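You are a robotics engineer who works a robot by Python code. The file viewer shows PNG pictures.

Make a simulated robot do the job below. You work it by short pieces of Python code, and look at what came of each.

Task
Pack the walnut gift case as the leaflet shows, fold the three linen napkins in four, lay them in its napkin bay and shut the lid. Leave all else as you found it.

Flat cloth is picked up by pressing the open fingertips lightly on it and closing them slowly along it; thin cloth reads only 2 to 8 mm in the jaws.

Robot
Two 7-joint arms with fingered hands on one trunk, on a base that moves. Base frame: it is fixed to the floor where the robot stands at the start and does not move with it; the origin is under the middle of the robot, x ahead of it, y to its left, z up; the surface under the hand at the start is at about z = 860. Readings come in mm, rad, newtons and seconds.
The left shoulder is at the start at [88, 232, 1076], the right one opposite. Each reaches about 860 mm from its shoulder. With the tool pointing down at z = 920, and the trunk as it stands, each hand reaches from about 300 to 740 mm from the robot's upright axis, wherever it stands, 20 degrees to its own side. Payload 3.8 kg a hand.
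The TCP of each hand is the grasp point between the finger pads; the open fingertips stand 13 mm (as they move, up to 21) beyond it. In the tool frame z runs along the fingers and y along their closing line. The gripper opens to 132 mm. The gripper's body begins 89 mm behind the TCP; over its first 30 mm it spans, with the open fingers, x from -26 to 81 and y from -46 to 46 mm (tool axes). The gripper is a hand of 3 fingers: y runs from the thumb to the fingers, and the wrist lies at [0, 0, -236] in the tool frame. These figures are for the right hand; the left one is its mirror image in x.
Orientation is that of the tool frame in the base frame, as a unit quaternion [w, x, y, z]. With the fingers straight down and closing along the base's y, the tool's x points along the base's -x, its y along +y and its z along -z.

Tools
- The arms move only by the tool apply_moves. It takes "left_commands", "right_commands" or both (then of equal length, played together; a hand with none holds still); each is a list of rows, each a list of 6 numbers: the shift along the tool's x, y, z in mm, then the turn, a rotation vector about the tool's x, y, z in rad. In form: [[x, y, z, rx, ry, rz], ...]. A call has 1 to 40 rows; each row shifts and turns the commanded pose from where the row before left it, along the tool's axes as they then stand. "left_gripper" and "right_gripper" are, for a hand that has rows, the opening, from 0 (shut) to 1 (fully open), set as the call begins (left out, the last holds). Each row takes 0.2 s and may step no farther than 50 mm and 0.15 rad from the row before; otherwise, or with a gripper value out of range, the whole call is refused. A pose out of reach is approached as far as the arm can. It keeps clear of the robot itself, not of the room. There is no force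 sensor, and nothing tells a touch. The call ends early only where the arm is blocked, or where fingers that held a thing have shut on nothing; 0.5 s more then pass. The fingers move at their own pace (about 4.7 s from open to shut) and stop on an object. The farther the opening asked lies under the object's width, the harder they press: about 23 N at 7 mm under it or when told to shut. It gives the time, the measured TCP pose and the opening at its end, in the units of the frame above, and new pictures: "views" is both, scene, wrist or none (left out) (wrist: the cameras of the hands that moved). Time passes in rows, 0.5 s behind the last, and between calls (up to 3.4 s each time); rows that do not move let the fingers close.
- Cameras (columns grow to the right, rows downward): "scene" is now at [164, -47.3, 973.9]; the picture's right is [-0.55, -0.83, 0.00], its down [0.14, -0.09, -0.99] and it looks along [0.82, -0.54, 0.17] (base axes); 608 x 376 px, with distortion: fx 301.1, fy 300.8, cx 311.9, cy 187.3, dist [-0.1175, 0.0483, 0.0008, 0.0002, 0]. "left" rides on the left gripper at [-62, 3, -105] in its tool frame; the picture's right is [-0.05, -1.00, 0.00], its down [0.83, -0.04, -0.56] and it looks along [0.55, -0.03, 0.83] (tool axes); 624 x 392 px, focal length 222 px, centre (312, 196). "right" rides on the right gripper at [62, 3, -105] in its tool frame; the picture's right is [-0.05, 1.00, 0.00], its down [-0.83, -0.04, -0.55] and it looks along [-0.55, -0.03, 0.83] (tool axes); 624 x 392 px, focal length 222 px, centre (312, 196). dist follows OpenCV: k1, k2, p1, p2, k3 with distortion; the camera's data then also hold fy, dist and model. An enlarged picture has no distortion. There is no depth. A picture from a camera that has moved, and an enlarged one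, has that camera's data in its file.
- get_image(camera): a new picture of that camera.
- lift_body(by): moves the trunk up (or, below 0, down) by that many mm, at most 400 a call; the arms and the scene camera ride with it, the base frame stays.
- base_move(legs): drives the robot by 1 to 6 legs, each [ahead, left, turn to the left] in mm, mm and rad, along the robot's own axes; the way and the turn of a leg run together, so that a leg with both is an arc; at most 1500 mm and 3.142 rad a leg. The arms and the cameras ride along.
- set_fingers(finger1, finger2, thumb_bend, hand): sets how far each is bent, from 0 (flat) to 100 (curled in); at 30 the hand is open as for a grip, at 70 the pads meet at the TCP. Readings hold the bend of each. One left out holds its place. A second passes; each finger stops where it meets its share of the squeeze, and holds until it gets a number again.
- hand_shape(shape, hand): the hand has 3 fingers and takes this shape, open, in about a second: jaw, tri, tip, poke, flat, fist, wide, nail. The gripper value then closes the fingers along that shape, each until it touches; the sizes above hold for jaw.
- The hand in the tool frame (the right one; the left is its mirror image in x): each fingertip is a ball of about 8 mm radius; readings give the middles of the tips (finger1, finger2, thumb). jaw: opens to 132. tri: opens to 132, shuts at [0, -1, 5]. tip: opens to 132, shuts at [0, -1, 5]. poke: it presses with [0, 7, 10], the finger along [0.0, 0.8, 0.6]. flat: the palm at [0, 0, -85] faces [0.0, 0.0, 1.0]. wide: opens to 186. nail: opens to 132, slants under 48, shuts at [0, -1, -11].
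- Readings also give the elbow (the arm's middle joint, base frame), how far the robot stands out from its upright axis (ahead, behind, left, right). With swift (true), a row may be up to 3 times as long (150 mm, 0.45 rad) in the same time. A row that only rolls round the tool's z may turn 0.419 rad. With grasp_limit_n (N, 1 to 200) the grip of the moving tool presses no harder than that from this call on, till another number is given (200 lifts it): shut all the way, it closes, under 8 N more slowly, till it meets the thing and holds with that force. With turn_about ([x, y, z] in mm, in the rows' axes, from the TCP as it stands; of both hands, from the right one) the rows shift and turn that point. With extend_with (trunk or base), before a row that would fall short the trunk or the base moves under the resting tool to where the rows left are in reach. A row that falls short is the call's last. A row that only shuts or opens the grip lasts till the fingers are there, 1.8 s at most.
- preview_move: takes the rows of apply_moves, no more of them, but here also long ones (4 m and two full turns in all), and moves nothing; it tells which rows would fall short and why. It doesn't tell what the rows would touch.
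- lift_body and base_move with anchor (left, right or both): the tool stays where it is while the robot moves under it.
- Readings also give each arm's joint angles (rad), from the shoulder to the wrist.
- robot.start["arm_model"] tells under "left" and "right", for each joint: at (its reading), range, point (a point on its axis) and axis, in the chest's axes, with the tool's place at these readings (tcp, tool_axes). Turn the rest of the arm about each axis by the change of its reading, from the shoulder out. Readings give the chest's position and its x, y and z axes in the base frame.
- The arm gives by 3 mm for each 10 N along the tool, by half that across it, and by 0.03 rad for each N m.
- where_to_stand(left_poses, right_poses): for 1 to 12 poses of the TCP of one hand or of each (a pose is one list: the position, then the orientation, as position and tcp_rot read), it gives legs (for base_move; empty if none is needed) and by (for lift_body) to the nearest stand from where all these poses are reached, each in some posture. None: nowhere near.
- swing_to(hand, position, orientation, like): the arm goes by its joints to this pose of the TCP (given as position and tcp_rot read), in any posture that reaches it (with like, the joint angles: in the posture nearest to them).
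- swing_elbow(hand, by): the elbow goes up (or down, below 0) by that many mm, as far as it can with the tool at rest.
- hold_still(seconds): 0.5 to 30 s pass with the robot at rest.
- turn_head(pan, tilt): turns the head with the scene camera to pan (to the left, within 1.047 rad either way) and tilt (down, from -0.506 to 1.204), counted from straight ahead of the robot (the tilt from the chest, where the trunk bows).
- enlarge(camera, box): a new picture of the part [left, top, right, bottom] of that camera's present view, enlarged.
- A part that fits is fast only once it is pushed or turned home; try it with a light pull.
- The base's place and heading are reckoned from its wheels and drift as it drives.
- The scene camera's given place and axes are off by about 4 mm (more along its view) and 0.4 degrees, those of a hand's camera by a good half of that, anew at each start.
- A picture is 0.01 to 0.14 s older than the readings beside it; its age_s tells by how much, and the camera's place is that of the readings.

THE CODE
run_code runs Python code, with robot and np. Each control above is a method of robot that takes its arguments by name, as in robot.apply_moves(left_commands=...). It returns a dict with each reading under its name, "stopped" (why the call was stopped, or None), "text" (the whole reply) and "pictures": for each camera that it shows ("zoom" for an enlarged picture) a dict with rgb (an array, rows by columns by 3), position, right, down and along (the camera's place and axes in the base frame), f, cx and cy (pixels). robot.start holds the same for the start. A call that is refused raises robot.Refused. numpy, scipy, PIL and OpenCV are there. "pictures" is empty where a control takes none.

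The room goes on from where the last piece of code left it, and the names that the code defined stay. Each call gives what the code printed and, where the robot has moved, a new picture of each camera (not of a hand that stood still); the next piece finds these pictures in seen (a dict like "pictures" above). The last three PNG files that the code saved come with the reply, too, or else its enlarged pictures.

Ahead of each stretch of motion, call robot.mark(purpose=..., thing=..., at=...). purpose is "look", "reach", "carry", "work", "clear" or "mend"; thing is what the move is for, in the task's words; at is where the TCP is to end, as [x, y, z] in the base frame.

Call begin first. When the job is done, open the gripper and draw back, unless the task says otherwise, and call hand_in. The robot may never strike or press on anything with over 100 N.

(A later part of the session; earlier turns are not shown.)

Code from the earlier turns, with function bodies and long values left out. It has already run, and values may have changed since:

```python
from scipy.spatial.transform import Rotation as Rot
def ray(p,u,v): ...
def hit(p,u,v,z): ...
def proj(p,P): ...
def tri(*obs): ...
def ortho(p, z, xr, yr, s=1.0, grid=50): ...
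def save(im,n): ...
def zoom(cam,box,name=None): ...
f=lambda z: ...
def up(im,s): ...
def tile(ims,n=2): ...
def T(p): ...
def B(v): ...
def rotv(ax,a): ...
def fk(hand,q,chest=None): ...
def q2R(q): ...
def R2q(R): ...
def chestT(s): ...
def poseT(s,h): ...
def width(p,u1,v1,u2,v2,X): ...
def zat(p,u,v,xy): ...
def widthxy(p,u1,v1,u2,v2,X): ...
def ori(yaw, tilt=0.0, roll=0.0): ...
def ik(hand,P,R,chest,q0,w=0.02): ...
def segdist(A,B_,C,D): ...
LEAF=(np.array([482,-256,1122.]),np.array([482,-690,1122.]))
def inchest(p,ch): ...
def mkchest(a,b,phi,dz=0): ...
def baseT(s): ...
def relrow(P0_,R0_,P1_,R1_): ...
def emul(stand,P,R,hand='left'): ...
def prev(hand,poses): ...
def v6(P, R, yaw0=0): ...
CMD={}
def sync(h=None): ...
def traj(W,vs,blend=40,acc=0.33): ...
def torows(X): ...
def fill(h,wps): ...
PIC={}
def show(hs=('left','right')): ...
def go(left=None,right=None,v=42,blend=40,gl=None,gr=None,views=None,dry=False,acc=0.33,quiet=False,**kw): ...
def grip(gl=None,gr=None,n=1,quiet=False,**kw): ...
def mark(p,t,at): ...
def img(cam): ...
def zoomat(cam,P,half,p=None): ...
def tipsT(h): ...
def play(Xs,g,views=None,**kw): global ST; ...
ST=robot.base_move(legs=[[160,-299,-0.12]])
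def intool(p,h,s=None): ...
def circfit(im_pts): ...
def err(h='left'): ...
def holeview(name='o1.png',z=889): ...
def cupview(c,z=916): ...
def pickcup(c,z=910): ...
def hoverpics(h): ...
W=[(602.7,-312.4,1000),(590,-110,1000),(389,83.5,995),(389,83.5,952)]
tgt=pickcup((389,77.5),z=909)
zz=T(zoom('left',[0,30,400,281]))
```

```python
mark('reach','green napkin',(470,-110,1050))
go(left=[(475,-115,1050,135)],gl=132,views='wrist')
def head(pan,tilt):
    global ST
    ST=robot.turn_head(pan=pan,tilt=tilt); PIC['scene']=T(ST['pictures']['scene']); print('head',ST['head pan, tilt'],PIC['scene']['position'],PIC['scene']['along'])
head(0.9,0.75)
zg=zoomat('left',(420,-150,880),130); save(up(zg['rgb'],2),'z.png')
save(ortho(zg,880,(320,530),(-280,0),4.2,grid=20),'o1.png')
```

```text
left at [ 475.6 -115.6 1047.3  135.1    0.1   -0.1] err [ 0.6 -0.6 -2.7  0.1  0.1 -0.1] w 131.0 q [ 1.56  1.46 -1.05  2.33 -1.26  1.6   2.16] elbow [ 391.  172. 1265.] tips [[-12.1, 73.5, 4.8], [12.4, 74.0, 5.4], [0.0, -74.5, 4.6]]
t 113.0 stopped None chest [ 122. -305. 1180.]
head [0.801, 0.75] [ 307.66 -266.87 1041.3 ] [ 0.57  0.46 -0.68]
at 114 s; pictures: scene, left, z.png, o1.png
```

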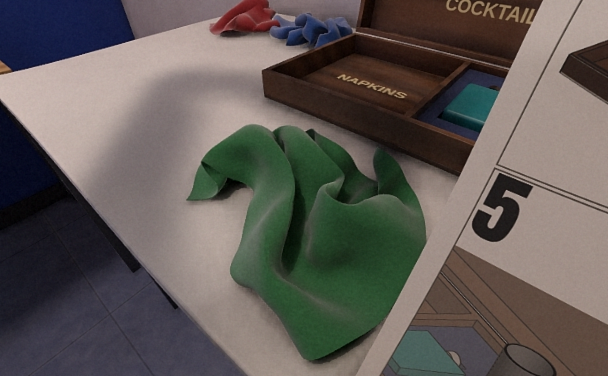

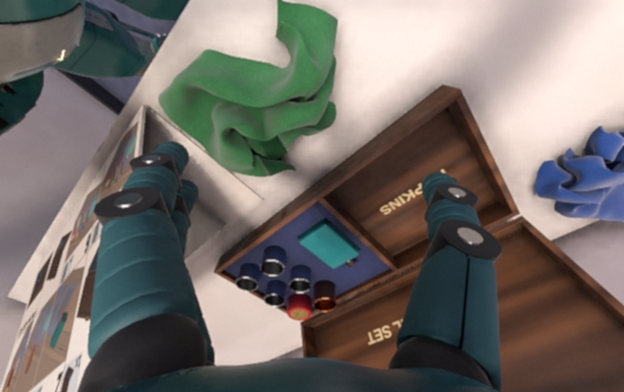

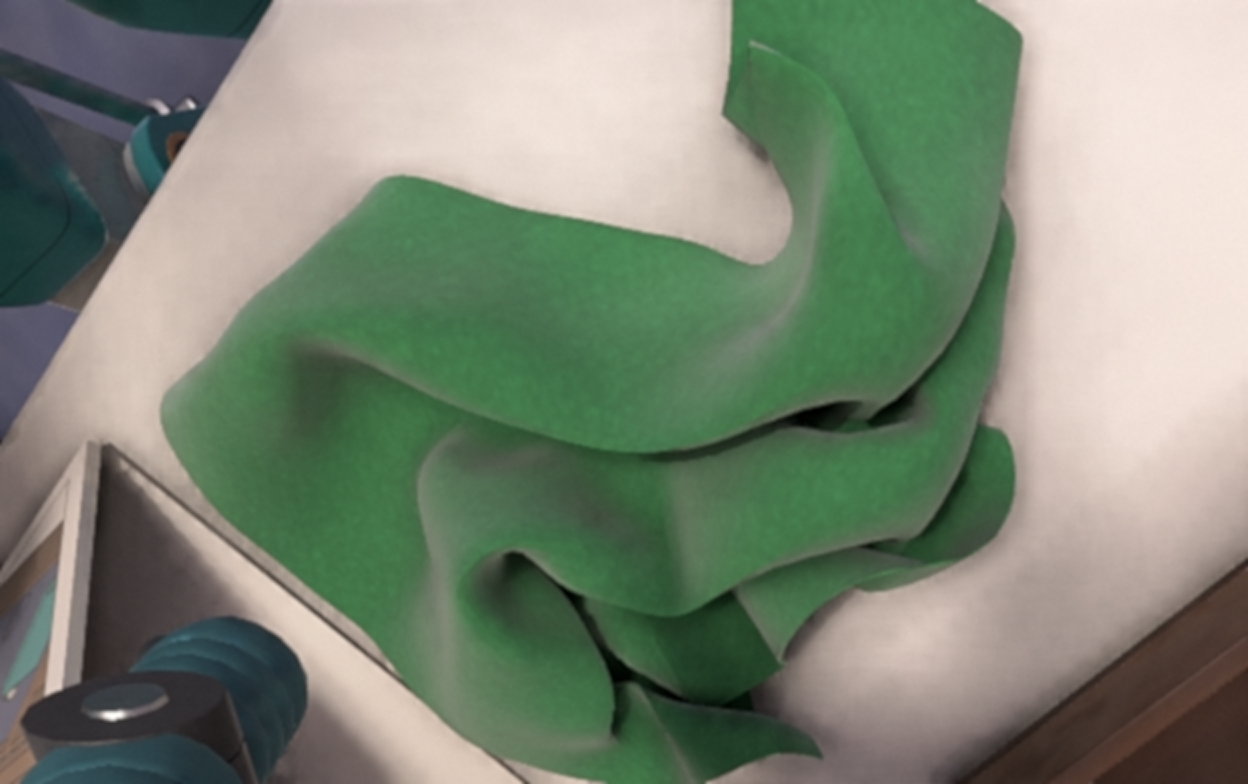

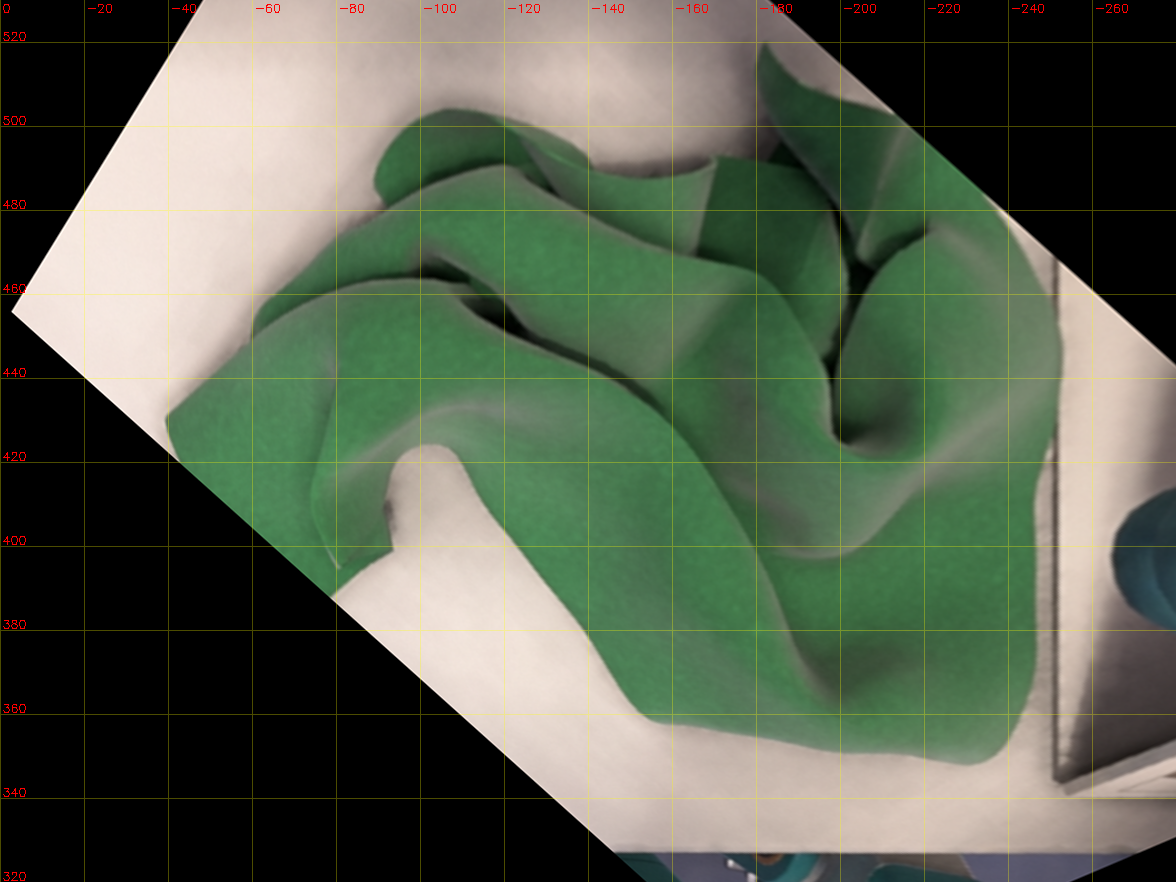

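```python
G_L=PIC['left'];G_S=PIC['scene']
a1=T(zoom('scene',[170,110,310,197]));a2=T(zoom('scene',[290,115,430,202]))
b1=T(zoom('left',[240,0,370,82]));b2=T(zoom('left',[220,100,350,182]))
save(tile([a1['rgb'],a2['rgb'],b1['rgb'],b2['rgb']]),'z.png')
print(a1['rgb'].shape,b1['rgb'].shape)
```

```text
(378, 608, 3) (392, 624, 3)
at 114 s; pictures: z.png
```

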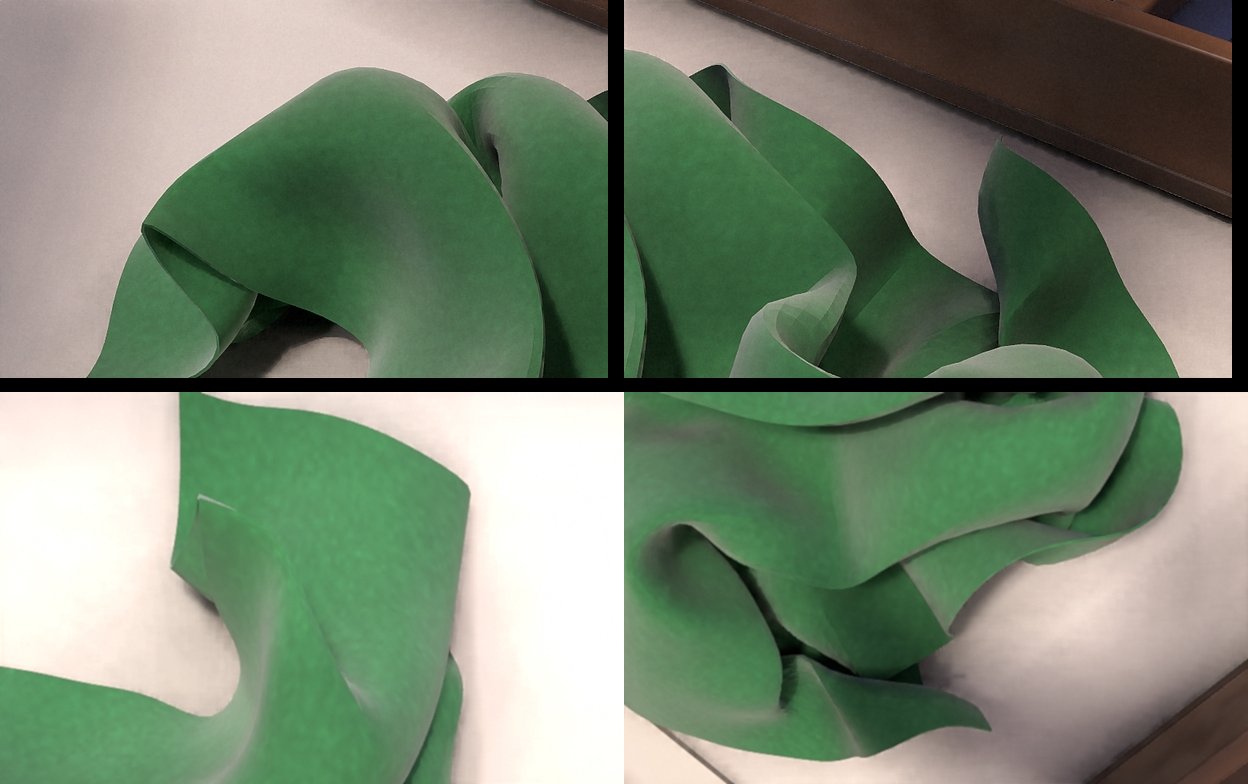

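```python
print('K2',tri((a2,377,137),(b2,367,338)))
print('K1',tri((G_S,187,200),(b1,179,0)), hit(G_S,187,200,863))
print('ridge',tri((a1,143,229),(b1,198,104)))
print('caseFL',tri((G_S,262.5,70),(G_L,443,85)))
print('notch',tri((a2,98,65),(b2,400,168)))
# fin edges: sample along the left-camera outline and intersect with scene outline
def closest_on_curve(pA,uvA,pB,curveB):
    c=np.array(curveB,float); t=np.linspace(0,len(c)-1,200); cu=np.stack([np.interp(t,np.arange(len(c)),c[:,k]) for k in(0,1)],1)
    res=[tri((pA,*uvA),(pB,*q)) for q in cu]; 
    d=[np.linalg.norm(np.cross(X-ray(pA,*uvA)[0],ray(pA,*uvA)[1])) for X,e in res]
    i=int(np.argmin(d)); return res[i][0].round(1),round(d[i],1),cu[i].round(0)
cL=[(377,137),(360,170),(354,200),(360,240),(374,290),(376,345)]
cR=[(377,137),(395,158),(440,188),(478,230),(500,280),(535,335),(555,377)]
for uv in[(340,308),(300,298),(240,288),(175,263)]: print('L',closest_on_curve(b2,uv,a2,cL))
for uv in[(330,338),(280,352),(240,365),(150,365),(80,358)]: print('R',closest_on_curve(b2,uv,a2,cR))
```

```text
K2 (array([ 515.93, -176.6 ,  888.62]), [2.0, 2.0])
K1 (array([378.36, -72.04, 861.05]), [0.4, 0.4]) [377.9  -74.38 863.  ]
ridge (array([397.18, -80.46, 894.5 ]), [0.4, 0.4])
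caseFL (array([544.57,   3.62, 902.73]), [2.7, 2.7])
notch (array([ 481.89, -131.86,  905.51]), [3.8, 3.8])
L (array([ 506.2, -177.6,  888.1]), np.float64(0.0), array([366., 159.]))
L (array([ 495.6, -181.5,  892.9]), np.float64(0.0), array([360., 171.]))
L (array([ 481.5, -187.9,  900.3]), np.float64(0.0), array([357., 187.]))
L (array([ 467.8, -201.9,  886.2]), np.float64(0.0), array([375., 317.]))
R (array([ 511.6, -187.2,  885.5]), np.float64(0.0), array([419., 174.]))
R (array([ 505.5, -201.3,  884.7]), np.float64(0.0), array([468., 219.]))
R (array([ 507.5, -227. ,  856. ]), np.float64(1.1), array([555., 377.]))
R (array([ 483. , -232.8,  880. ]), np.float64(2.2), array([555., 377.]))
R (array([ 465.9, -236.1,  895.7]), np.float64(1.9), array([555., 377.]))
at 114 s; pictures: none, as the robot has not moved
```

```python
mark('reach','green napkin',(504,-187,885))
ST=robot.hand_shape(shape='tip',hand='left'); show(['left']); print(ST['left_bend'])
for yaw,tilt in[(20,25),(20,-25),(35,25)]:
    R=ori(yaw,tilt); q0=np.array(ST['left_joint angles']); q0[6]-=2
    q,e,er=ik('left',np.array([504,-187,885.]),R,chestT(ST),q0); pts=fk('left',q,chestT(ST))[2]
    print(yaw,tilt,R[:,2],q,round(e,1),pts[3].round(0),pts[5].round(0),round(segdist(pts[3],pts[5],*LEAF)),round(segdist(np.array([504,-187,885.]),pts[5],*LEAF)))
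```

```text
left at [ 475.6 -115.7 1047.5  135.1    0.1   -0.1] err [ 0.6 -0.7 -2.5  0.1  0.1 -0.1] w 131.0 q [ 1.56  1.45 -1.05  2.33 -1.25  1.6   2.17] elbow [ 391.  171. 1266.] tips [[-12.1, 73.5, 4.8], [12.4, 74.0, 5.4], [0.0, -74.5, 4.6]]
t 115.2 stopped None chest [ 122. -305. 1180.]
[30.0, 30.0, 30.0]
20 25 [-0.4  -0.14 -0.91] [ 1.27  1.05 -1.23  1.84 -1.29  1.46 -0.1 ] 0.0 [ 458.  107. 1148.] [ 598. -153. 1099.] 157 151
20 -25 [ 0.4   0.14 -0.91] [ 1.34  0.92 -1.41  2.41 -2.22  1.74  0.67] 0.0 [ 480.   67. 1141.] [ 410. -221. 1099.] 83 83
35 25 [-0.35 -0.24 -0.91] [ 1.23  1.13 -1.21  1.9  -1.29  1.34  0.12] 0.0 [ 443.  128. 1152.] [ 586. -130. 1099.] 165 159
at 115 s; pictures: scene
```

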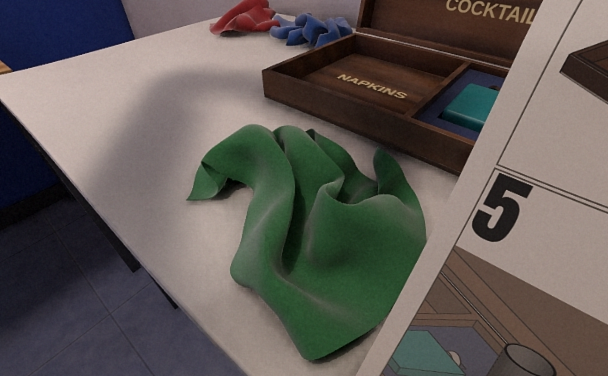

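```python
def back(P,ang,d):
    return tuple(np.array(P,float)-d*ori(*ang)[:,2])+tuple(ang)
K=(504,-187,885);ang=(25,25,0)
go(left=[back(K,ang,130),back(K,ang,60)],v=[42,25],blend=40,gl=46,views='both')
print(ST['left_bend'])
zg=zoomat('left',K,90); zs=zoomat('scene',(504,-187,905),80)
save(tile([zg['rgb'],zs['rgb']]),'z.png')
print(proj(zg,[(516,-177,888),K]),proj(zs,tipsT('left')))
```

```text
left at [ 527.9 -176.7  937.8   25.    25.1    0.2] err [ 0.9 -0.4 -1.6 -0.   0.1  0.2] w 46.6 q [ 1.26  1.09 -1.06  1.8  -1.23  1.58 -0.05] elbow [ 453.  116. 1157.] tips [[-12.2, 31.1, 5.1], [11.6, 31.0, 5.0], [-0.5, -32.0, 4.6]]
t 119.2 stopped None chest [ 122. -305. 1180.]
[56.0, 56.0, 56.0]
[[295.27 153.86]
 [311.45 195.63]] [[190.17  13.17]
 [182.68  10.85]
 [483.71  40.06]]
at 119 s; pictures: scene, left, z.png
```

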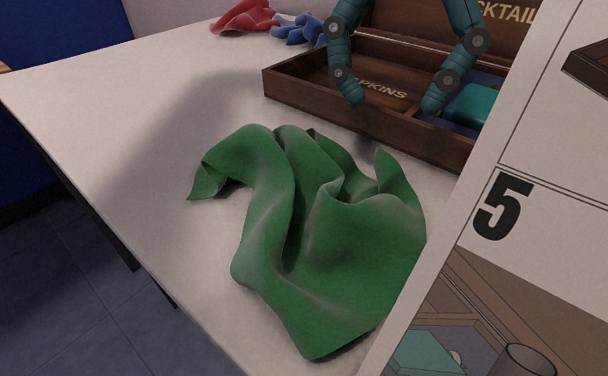

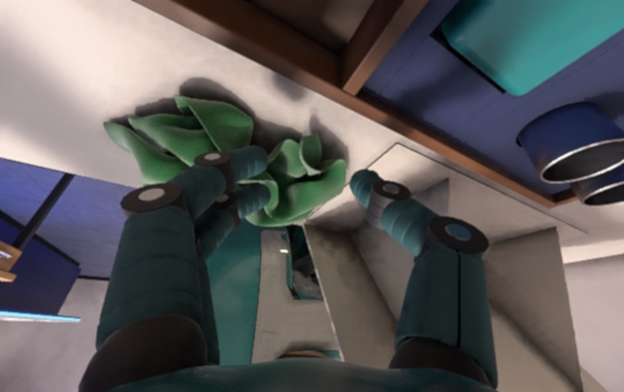

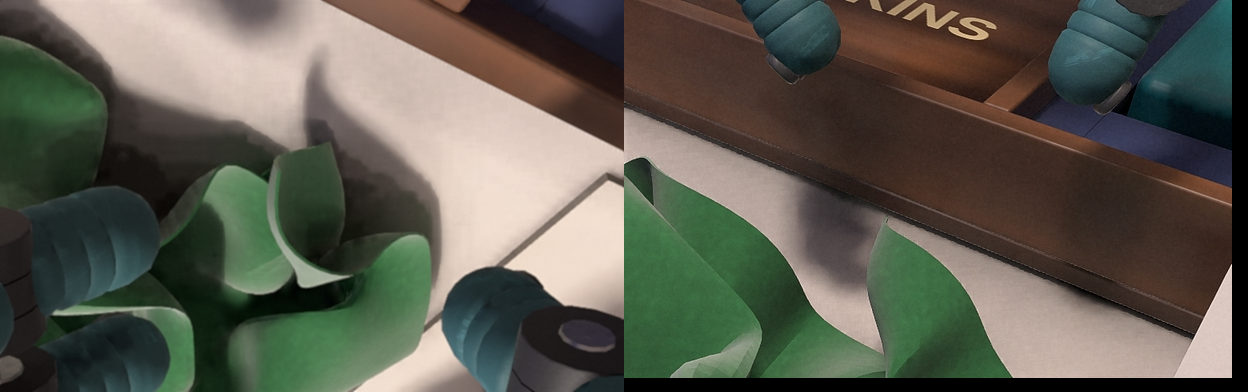

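```python
zg2=zoomat('left',(504,-190,880),52); save(up(zg2['rgb'],2),'z.png')
for uv in[(331,142),(277,155),(303,285)]:
    print(uv,tri((zg,*uv),(b2,367,338)),tri((zg,*uv),(a2,377,137)))
def epi(pA,uv,pB,zs_):
    return [(z,hit(pA,*uv,z).round(0),proj(pB,hit(pA,*uv,z)).round(0)) for z in zs_]
for uv in[(367,338),(340,308),(300,298),(240,288),(175,263),(330,338),(280,352),(240,365)]:
    print(uv,[(z,tuple(proj(zg2,hit(b2,*uv,z)).round(0)*2)) for z in(865,875,885,895,905)])
```

```text
(331, 142) (array([ 519.35, -181.95,  883.83]), [1.6, 1.6]) (array([ 519.  , -178.44,  886.19]), [4.6, 4.6])
(277, 155) (array([ 516.31, -174.79,  891.54]), [2.1, 2.1]) (array([ 514.12, -174.66,  887.86]), [0.8, 0.8])
(303, 285) (array([ 510.81, -175.5 ,  913.97]), [6.9, 6.9]) (array([ 494.65, -187.13,  903.47]), [2.7, 2.7])
(367, 338) [(865, (np.float64(760.0), np.float64(-6.0))), (875, (np.float64(678.0), np.float64(114.0))), (885, (np.float64(594.0), np.float64(240.0))), (895, (np.float64(502.0), np.float64(374.0))), (905, (np.float64(408.0), np.float64(514.0)))]
(340, 308) [(865, (np.float64(650.0), np.float64(126.0))), (875, (np.float64(574.0), np.float64(240.0))), (885, (np.float64(494.0), np.float64(358.0))), (895, (np.float64(410.0), np.float64(484.0))), (905, (np.float64(320.0), np.float64(616.0)))]
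(300, 298) [(865, (np.float64(662.0), np.float64(264.0))), (875, (np.float64(590.0), np.float64(370.0))), (885, (np.float64(514.0), np.float64(480.0))), (895, (np.float64(434.0), np.float64(598.0))), (905, (np.float64(348.0), np.float64(722.0)))]
(240, 288) [(865, (np.float64(696.0), np.float64(438.0))), (875, (np.float64(628.0), np.float64(534.0))), (885, (np.float64(558.0), np.float64(636.0))), (895, (np.float64(484.0), np.float64(744.0))), (905, (np.float64(404.0), np.float64(858.0)))]
(175, 263) [(865, (np.float64(674.0), np.float64(604.0))), (875, (np.float64(612.0), np.float64(692.0))), (885, (np.float64(546.0), np.float64(784.0))), (895, (np.float64(478.0), np.float64(882.0))), (905, (np.float64(404.0), np.float64(988.0)))]
(330, 338) [(865, (np.float64(810.0), np.float64(128.0))), (875, (np.float64(732.0), np.float64(240.0))), (885, (np.float64(650.0), np.float64(358.0))), (895, (np.float64(564.0), np.float64(484.0))), (905, (np.float64(472.0), np.float64(618.0)))]
(280, 352) [(865, (np.float64(936.0), np.float64(274.0))), (875, (np.float64(862.0), np.float64(380.0))), (885, (np.float64(784.0), np.float64(490.0))), (895, (np.float64(700.0), np.float64(608.0))), (905, (np.float64(614.0), np.float64(732.0)))]
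(240, 365) [(865, (np.float64(1036.0), np.float64(382.0))), (875, (np.float64(964.0), np.float64(480.0))), (885, (np.float64(890.0), np.float64(586.0))), (895, (np.float64(810.0), np.float64(698.0))), (905, (np.float64(724.0), np.float64(816.0)))]
at 119 s; pictures: z.png
```

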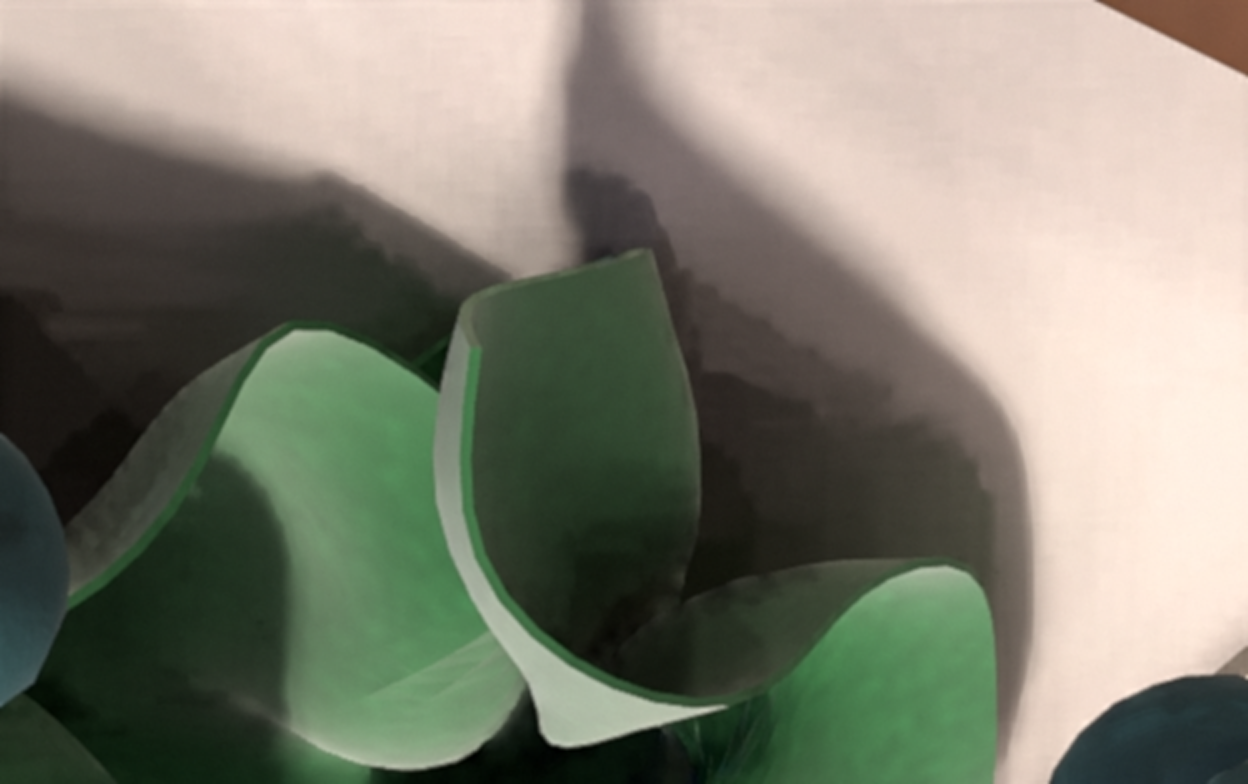

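```python
ang=(15,35,0); zt=ori(*ang)[:,2]
K=np.array([502,-181,888.])-4.5*zt+[-0.8,0.4,1.5]
go(left=[back(K,ang,30),back(K,ang,0)],v=[18,12],blend=10,gl=36,views='both')
zg=zoomat('left',K,90); zs=zoomat('scene',K,70)
save(tile([zg['rgb'],zs['rgb']]),'z.png')
```

```text
left at [ 504.2 -180.   891.    14.8   34.9    0.3] err [ 0.5 -0.1 -2.2 -0.2 -0.1  0.3] w 35.1 q [ 1.19  0.98 -1.11  1.67 -1.19  1.64 -0.28] elbow [ 460.   96. 1119.] tips [[-12.7, 25.4, 4.7], [12.2, 25.1, 5.0], [0.2, -26.9, 3.1]]
t 121.3 stopped None chest [ 122. -305. 1180.]
at 121 s; pictures: scene, left, z.png
```

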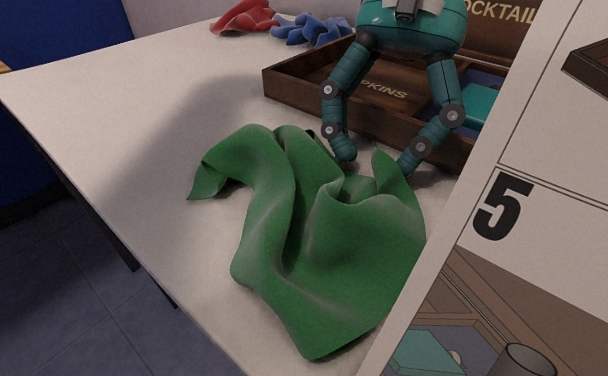

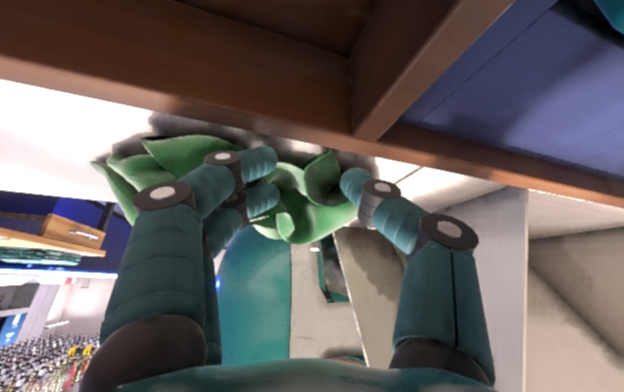

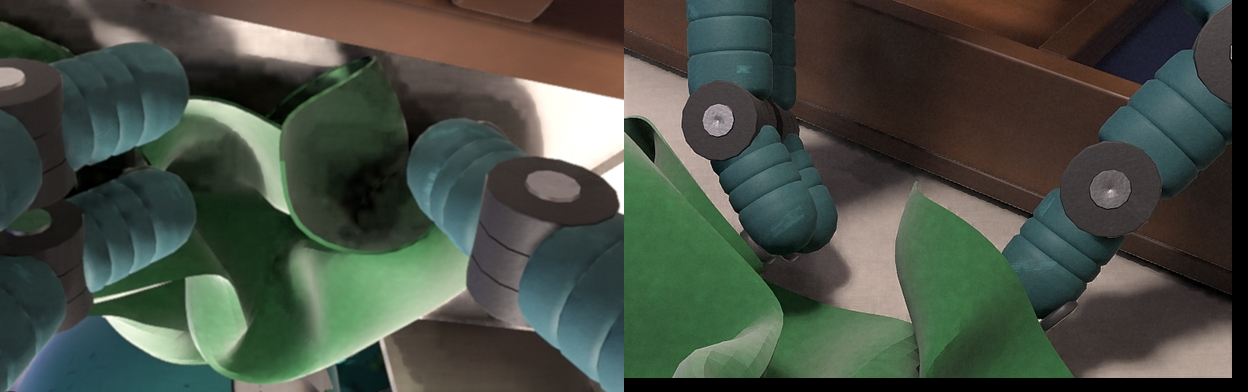

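```python
grip(gl=0,n=2,grasp_limit_n=200,views='both')
zg=zoomat('left',K,90); zs=zoomat('scene',K,70)
mark('carry','green napkin',(520,-120,1000))
go(left=[(512,-170,950,15,30,0)],v=15,views='both')
zg1=zoomat('left',CMD['left'][:3],90); zs1=zoomat('scene',CMD['left'][:3],90)
save(tile([zg['rgb'],zs['rgb'],zg1['rgb'],zs1['rgb']]),'z.png')
```

```text
left at [ 504.3 -180.3  891.1   14.7   34.8    0.5] err [ 0.6 -0.4 -2.1 -0.3 -0.2  0.5] w 0.0 q [ 1.19  0.98 -1.11  1.67 -1.19  1.64 -0.28] elbow [ 460.   96. 1119.] tips [[-11.6, 5.6, 5.6], [12.7, 3.4, 6.3], [0.2, -6.9, 4.9]]
t 123.2 stopped None chest [ 122. -305. 1180.]
left at [ 513.1 -170.3  948.6   14.9   30.     0.2] err [ 1.1 -0.3 -1.4 -0.1 -0.   0.2] w 0.0 q [ 1.27  1.06 -1.05  1.76 -1.16  1.69 -0.2 ] elbow [ 458.  108. 1154.] tips [[-12.3, 3.7, 6.0], [12.6, 0.9, 5.2], [-0.4, -5.9, 5.3]]
t 126.0 stopped None chest [ 122. -305. 1180.]
at 127 s; pictures: scene, left, z.png
```

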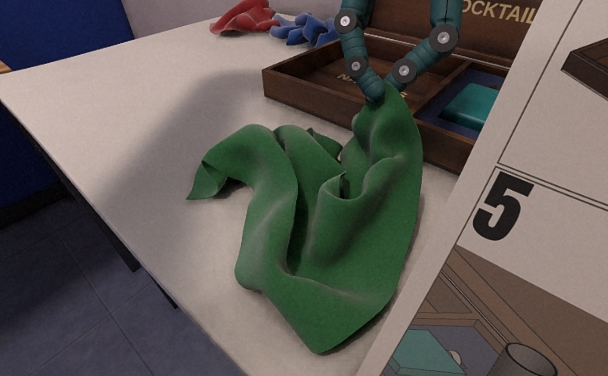

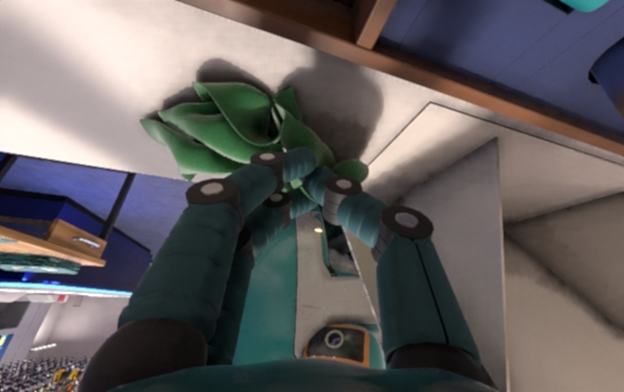

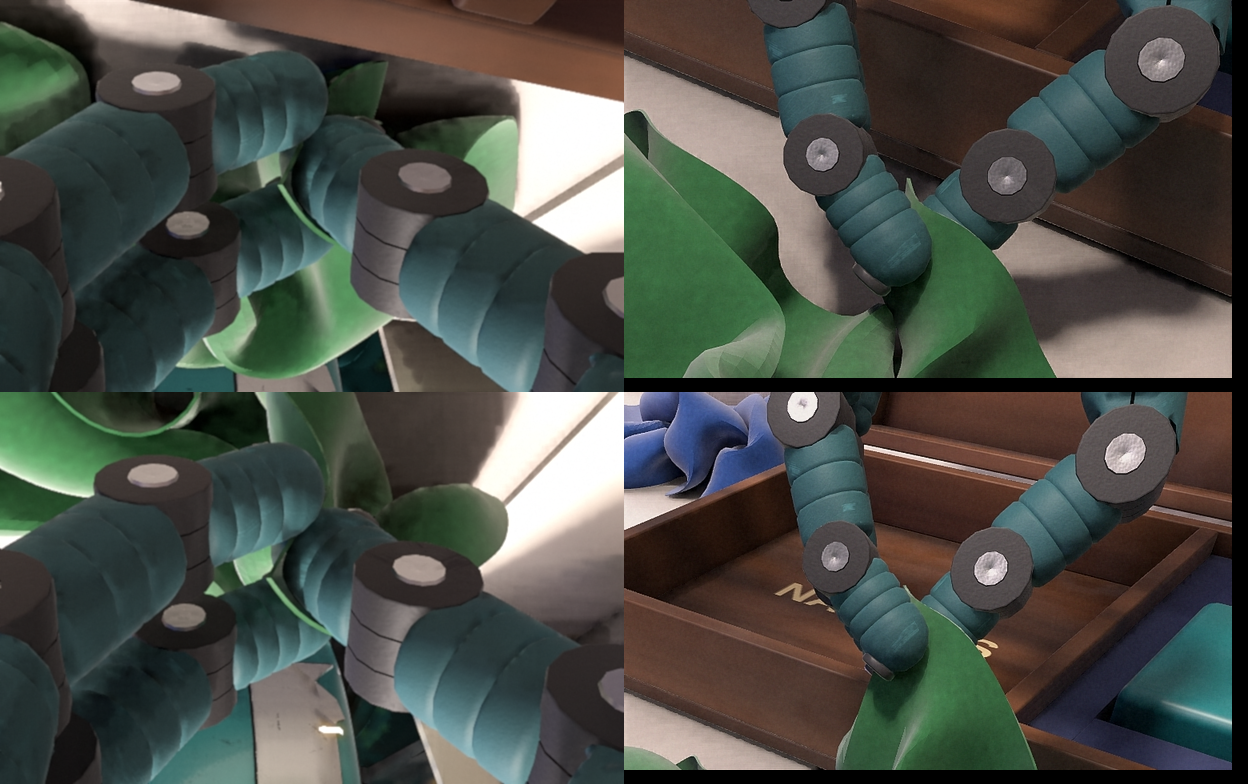

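```python
mark('carry','green napkin',(520,-110,1200))
go(left=[(505,-140,1050,15,15,0),(520,-110,1200,15,5,0)],v=25,blend=40,views='both')
zg1=zoomat('left',CMD['left'][:3],90); save(zg1['rgb'],'z.png')
```

```text
left at [ 520.7 -109.  1198.2   15.1    5.2    0.1] err [ 0.7  1.  -1.8  0.1  0.2  0.1] w 0.0 q [ 1.92  1.38 -1.12  1.85 -0.98  1.91 -0.14] elbow [ 401.  138. 1325.] tips [[-12.3, 3.7, 6.0], [12.6, 0.7, 5.3], [0.4, -5.2, 3.9]]
t 131.0 stopped None chest [ 122. -305. 1180.]
at 132 s; pictures: scene, left, z.png
```

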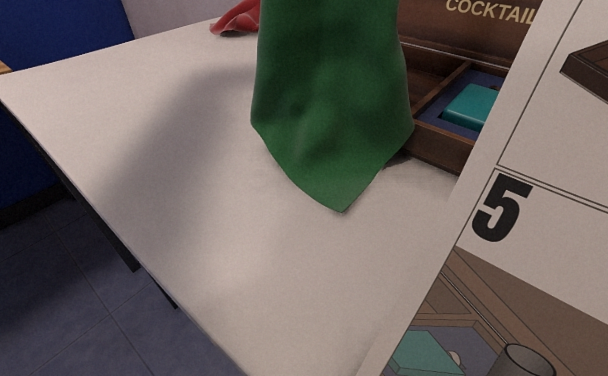

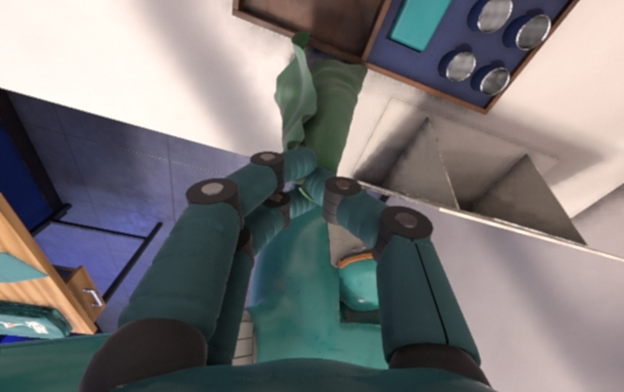

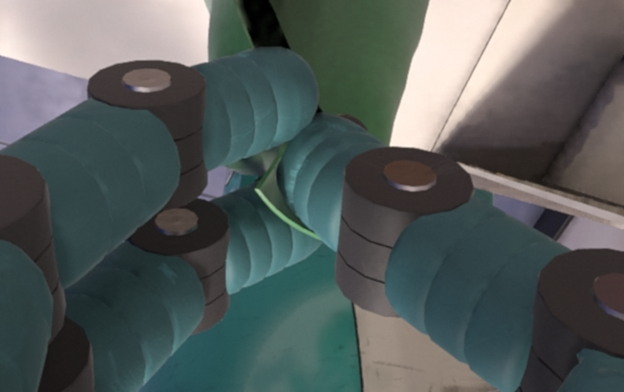

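```python
def drive(a,b,phi,**kw):
    global ST
    a0,b0,p0=baseT(ST); d=phi-p0
    v=Rot.from_euler('z',-(p0+d/2)).as_matrix()@np.array([a-a0,b-b0,0])/np.sinc(d/2/np.pi)
    ST=robot.base_move(legs=[[float(v[0]),float(v[1]),float(d)]],**kw)
    extra=[l for l in ST['text'].split('\n') if not any(l.startswith(k) for k in('t:','left_','right_','trunk tr','robot x','stands','chest','head','left joints allow','right joints allow'))]
    print('base',np.round(baseT(ST),3),extra); sync(); show()
    for k,p in ST['pictures'].items(): PIC[k]=T(p)
mark('carry','green napkin',(460,415,1200))
drive(80,175,0)
head(0.35,0.25)
```

```text
base [ 78.87 177.41   0.01] []
left at [ 431.6  425.3 1198.1   22.9    5.2    0.1] err [0. 0. 0. 0. 0. 0.] w 0.0 q [ 1.92  1.38 -1.12  1.85 -0.98  1.91 -0.14] elbow [ 280.  653. 1325.] tips [[-12.3, 3.7, 6.0], [12.0, 1.6, 5.7], [0.4, -5.2, 3.9]]
right at [ 394.5 -208.8 1335.4    0.9   -0.3   -0.1] err [0. 0. 0. 0. 0. 0.] w 131.7 q [ 0.2   2.56  0.23  1.37 -0.59  1.9   1.71] elbow [ 120. -235. 1451.] tips [[11.9, 74.7, 4.5], [-11.9, 74.1, 4.7], [0.7, -74.9, 4.4]]
t 137.1 stopped None chest [  64.  177. 1180.]
head [0.351, 0.25] [ 273.67  213.26 1086.9 ] [ 0.9   0.35 -0.25]
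at 139 s; pictures: scene, right, left
```

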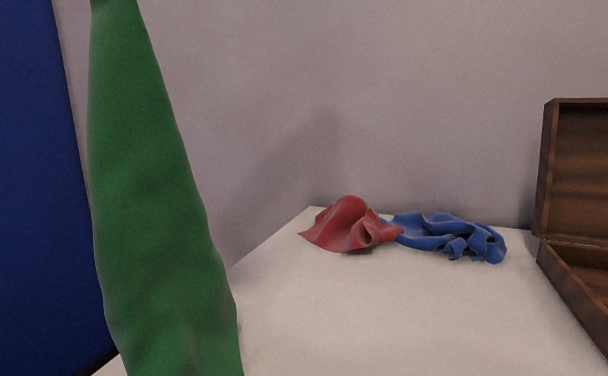

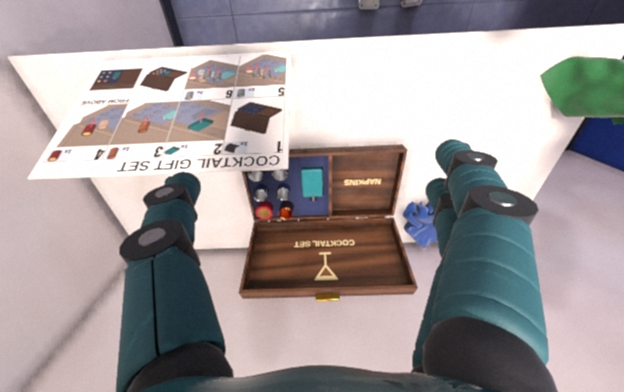

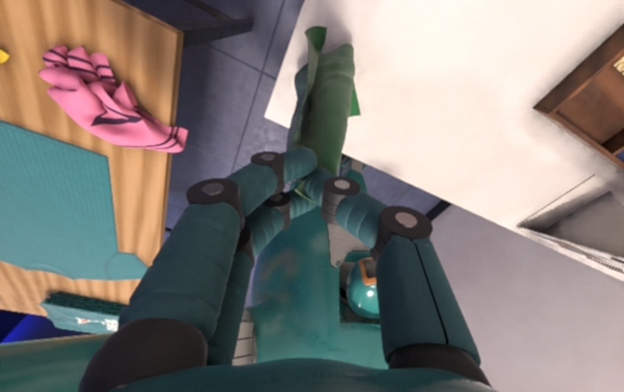

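```python
WL=[(480,370,1275,60,10,0),(600,290,1290,170,40,0)]
WR=[(420,-60,1230,30,-25,0),(490,70,1060,60,-60,0)]
go(left=WL,right=WR,v=32,blend=80,dry=True)
for h,w in(('left',WL[-1]),('right',WR[-1])):
    q0=np.array(ST['left_joint angles']); q0[6]=2.3 if h=='left' else 1.5
    q,e,er=ik(h,np.array(w[:3],float),ori(*w[3:]),chestT(ST),q0); print(h,q,e,fk(h,q,chestT(ST))[2][[3,5]].round(0))
print([hit(PIC['left'],183,40,z).round(0) for z in(700,800,860)])
```

```text
26 rows: every row is in reach
left 
left [ 2.09  1.06 -1.14  1.72 -1.61  1.53  2.55] 0.009081727140547766 [[ 338.  570. 1359.]
 [ 450.  316. 1471.]]
right [ 1.18  1.59 -1.08  2.39 -1.71  0.35  1.75] 0.04920566408379946 [[ 231. -357. 1229.]
 [ 388. -107. 1178.]]
[array([463., 175., 700.]), array([484., 131., 800.]), array([497., 105., 860.])]
at 143 s; pictures: scene
```

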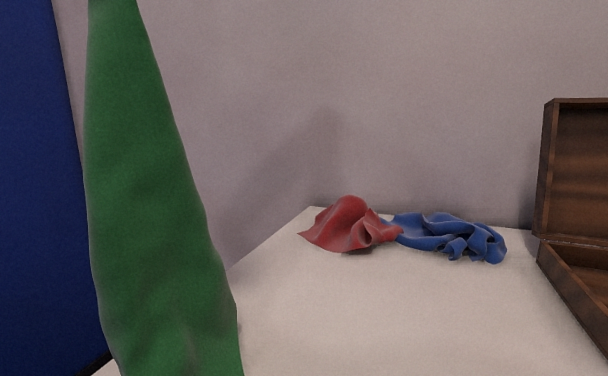

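```python
mark('reach','green napkin',(490,70,1060))
go(left=WL,right=WR,v=32,blend=80,gr=60,views='both')
```

```text
left at [ 600.3  290.6 1289.7  169.9   39.9    0.3] err [ 0.3  0.6 -0.3 -0.1 -0.1  0.3] w 0.0 q [ 2.37  1.11 -1.55  1.72 -1.43  1.29  2.53] elbow [ 297.  565. 1412.] tips [[-11.5, 1.1, 4.6], [12.5, -0.2, 5.5], [0.9, 1.6, 0.3]]
right at [ 491.1   70.  1059.8   59.6  -59.8   -0.2] err [ 1.1 -0.  -0.2 -0.4  0.2 -0.2] w 59.6 q [-1.03  2.25  1.02  2.26 -1.03  0.04  1.19] elbow [ 226. -319. 1313.] tips [[13.1, 38.1, 4.9], [-12.2, 37.7, 5.3], [-0.1, -38.3, 4.6]]
t 149.0 stopped None chest [  63.  177. 1180.]
at 149 s; pictures: scene, right, left
```

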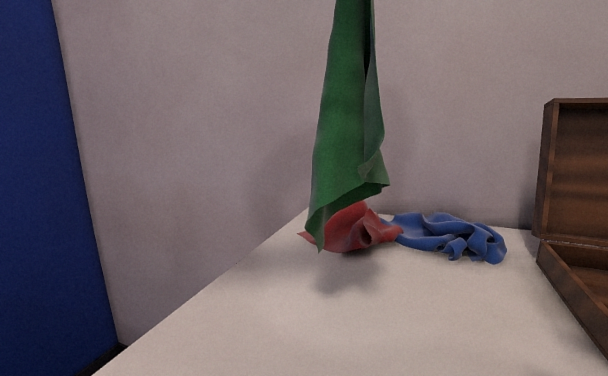

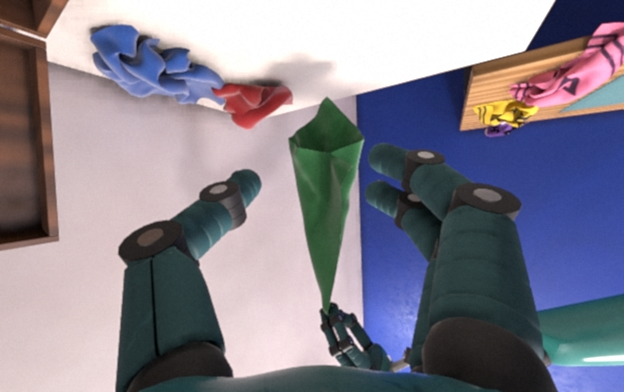

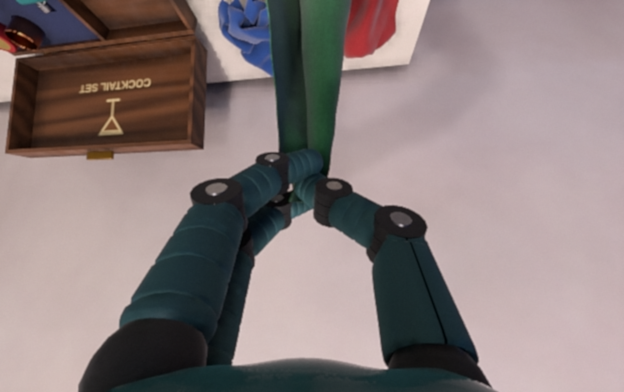

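```python
zs=T(zoom('scene',[250,130,450,254])); zr=T(zoom('right',[255,85,400,176]))
print(zs['rgb'].shape,zr['rgb'].shape)
save(up(zs['rgb'],2),'zs.png'); save(up(zr['rgb'],2),'zr.png')
zt_=zoomat('right',(600,290,1290),45); zl=zoomat('left',CMD['left'][:3],70); save(tile([zt_['rgb'],zl['rgb']]),'z.png')
```

```text
(378, 608, 3) (392, 624, 3)
at 152 s; pictures: zs.png, zr.png, z.png
```

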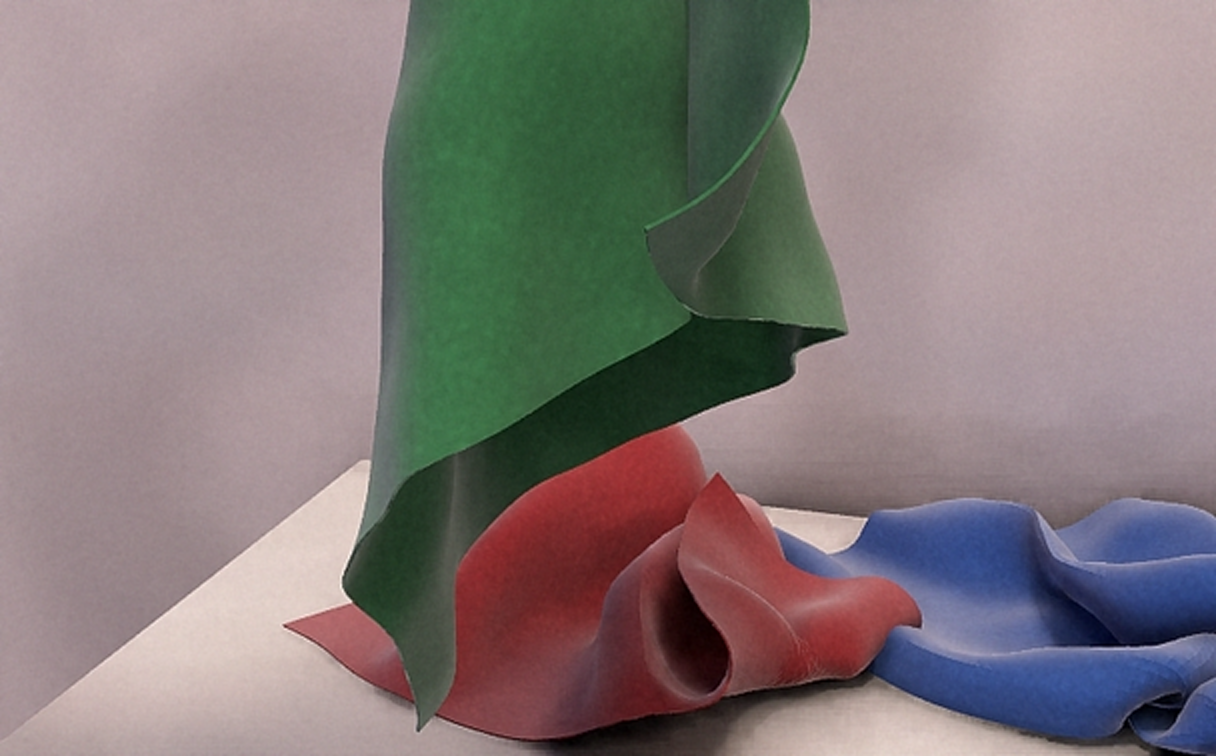

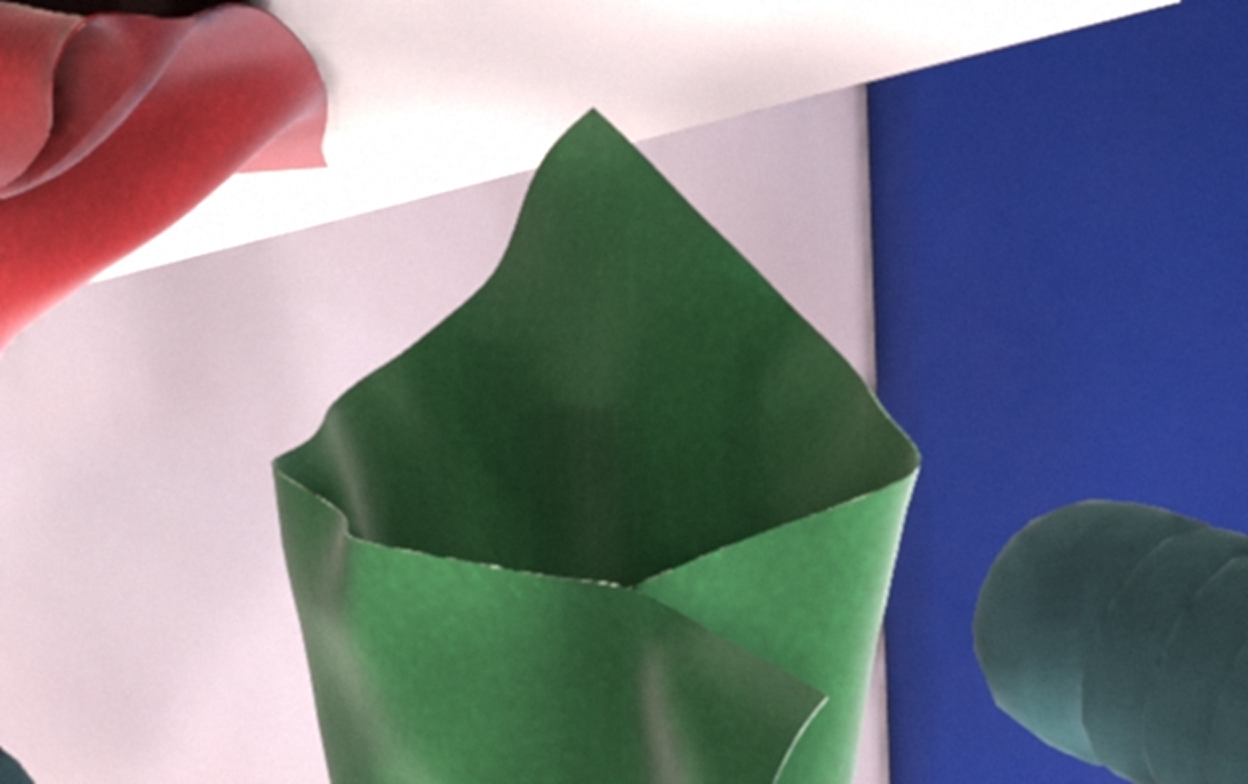

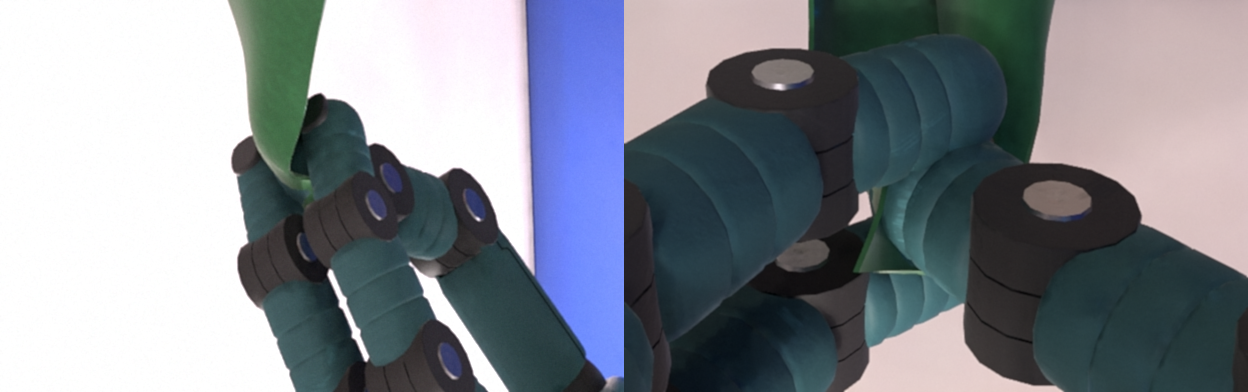

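```python
zs=T(zoom('scene',[290,90,450,189])); zr=T(zoom('right',[280,125,400,200]))
save(tile([zs['rgb'],zr['rgb']]),'z.png')
zs0=T(zoom('scene',[250,130,450,254])); zr0=T(zoom('right',[255,85,400,176]))
print('corner',tri((zs0,647/2,230/2),(zr0,828/2,697/2)))
print('bottom',tri((zs0,418/2,732/2),(zr0,594/2,108/2)))
print('kink',tri((zs0,848/2,333/2),(zr0,350/2,537/2)))
print('left kink',tri((zs0,343/2,585/2),(zr0,920/2,460/2)))
print('cross',tri((zs0,695/2,316/2),(zr0,640/2,590/2)))
```

```text
corner (array([ 546.69,  271.63, 1037.09]), [1.0, 1.0])
bottom (array([619.14, 334.72, 905.69]), [0.5, 0.5])
kink (array([ 626.28,  247.84, 1003.86]), [0.6, 0.6])
left kink (array([542.37, 320.56, 982.29]), [10.4, 10.4])
cross (array([ 580.06,  269.65, 1015.97]), [0.9, 0.9])
at 152 s; pictures: z.png
```

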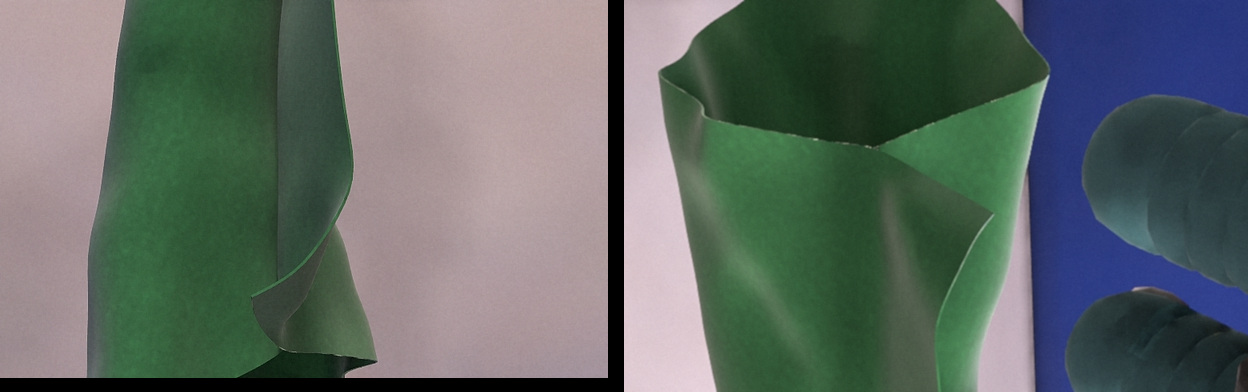

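```python
up_s=[(252,297),(285,279),(310,260),(334,226),(350,190),(353,160),(345,110),(338,60),(333,0)]
lo_s=[(252,297),(256,318),(268,338),(284,351),(330,353),(377,361)]
for uv in[(993,213),(975,235),(957,268),(943,300),(936,335),(938,390)]: print('up',closest_on_curve(zr,(uv[0]-624,uv[1]),zs,up_s))
for uv in[(960,193),(920,168),(880,149),(800,138),(707,118)]: print('lo',closest_on_curve(zr,(uv[0]-624,uv[1]),zs,lo_s))
```

```text
up (array([ 546.2,  269. , 1037.9]), np.float64(0.0), array([263., 291.]))
up (array([ 548.1,  260.2, 1044.1]), np.float64(0.0), array([300., 267.]))
up (array([ 551. ,  253.9, 1052.8]), np.float64(0.0), array([330., 232.]))
up (array([ 554. ,  250.7, 1061.1]), np.float64(0.0), array([346., 198.]))
up (array([ 556.1,  250. , 1070.5]), np.float64(0.0), array([353., 159.]))
up (array([ 557.7,  253.5, 1085.4]), np.float64(0.1), array([343.,  96.]))
lo (array([ 557.6,  273.4, 1031.2]), np.float64(0.0), array([254., 308.]))
lo (array([ 569.7,  273.3, 1023. ]), np.float64(0.0), array([263., 330.]))
lo (array([ 581.6,  272. , 1016.5]), np.float64(0.0), array([275., 344.]))
lo (array([ 612. ,  277.5, 1009.4]), np.float64(0.0), array([276., 345.]))
lo (array([ 633.9,  259.3, 1002.5]), np.float64(0.0), array([344., 355.]))
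at 152 s; pictures: none, as the robot has not moved
```

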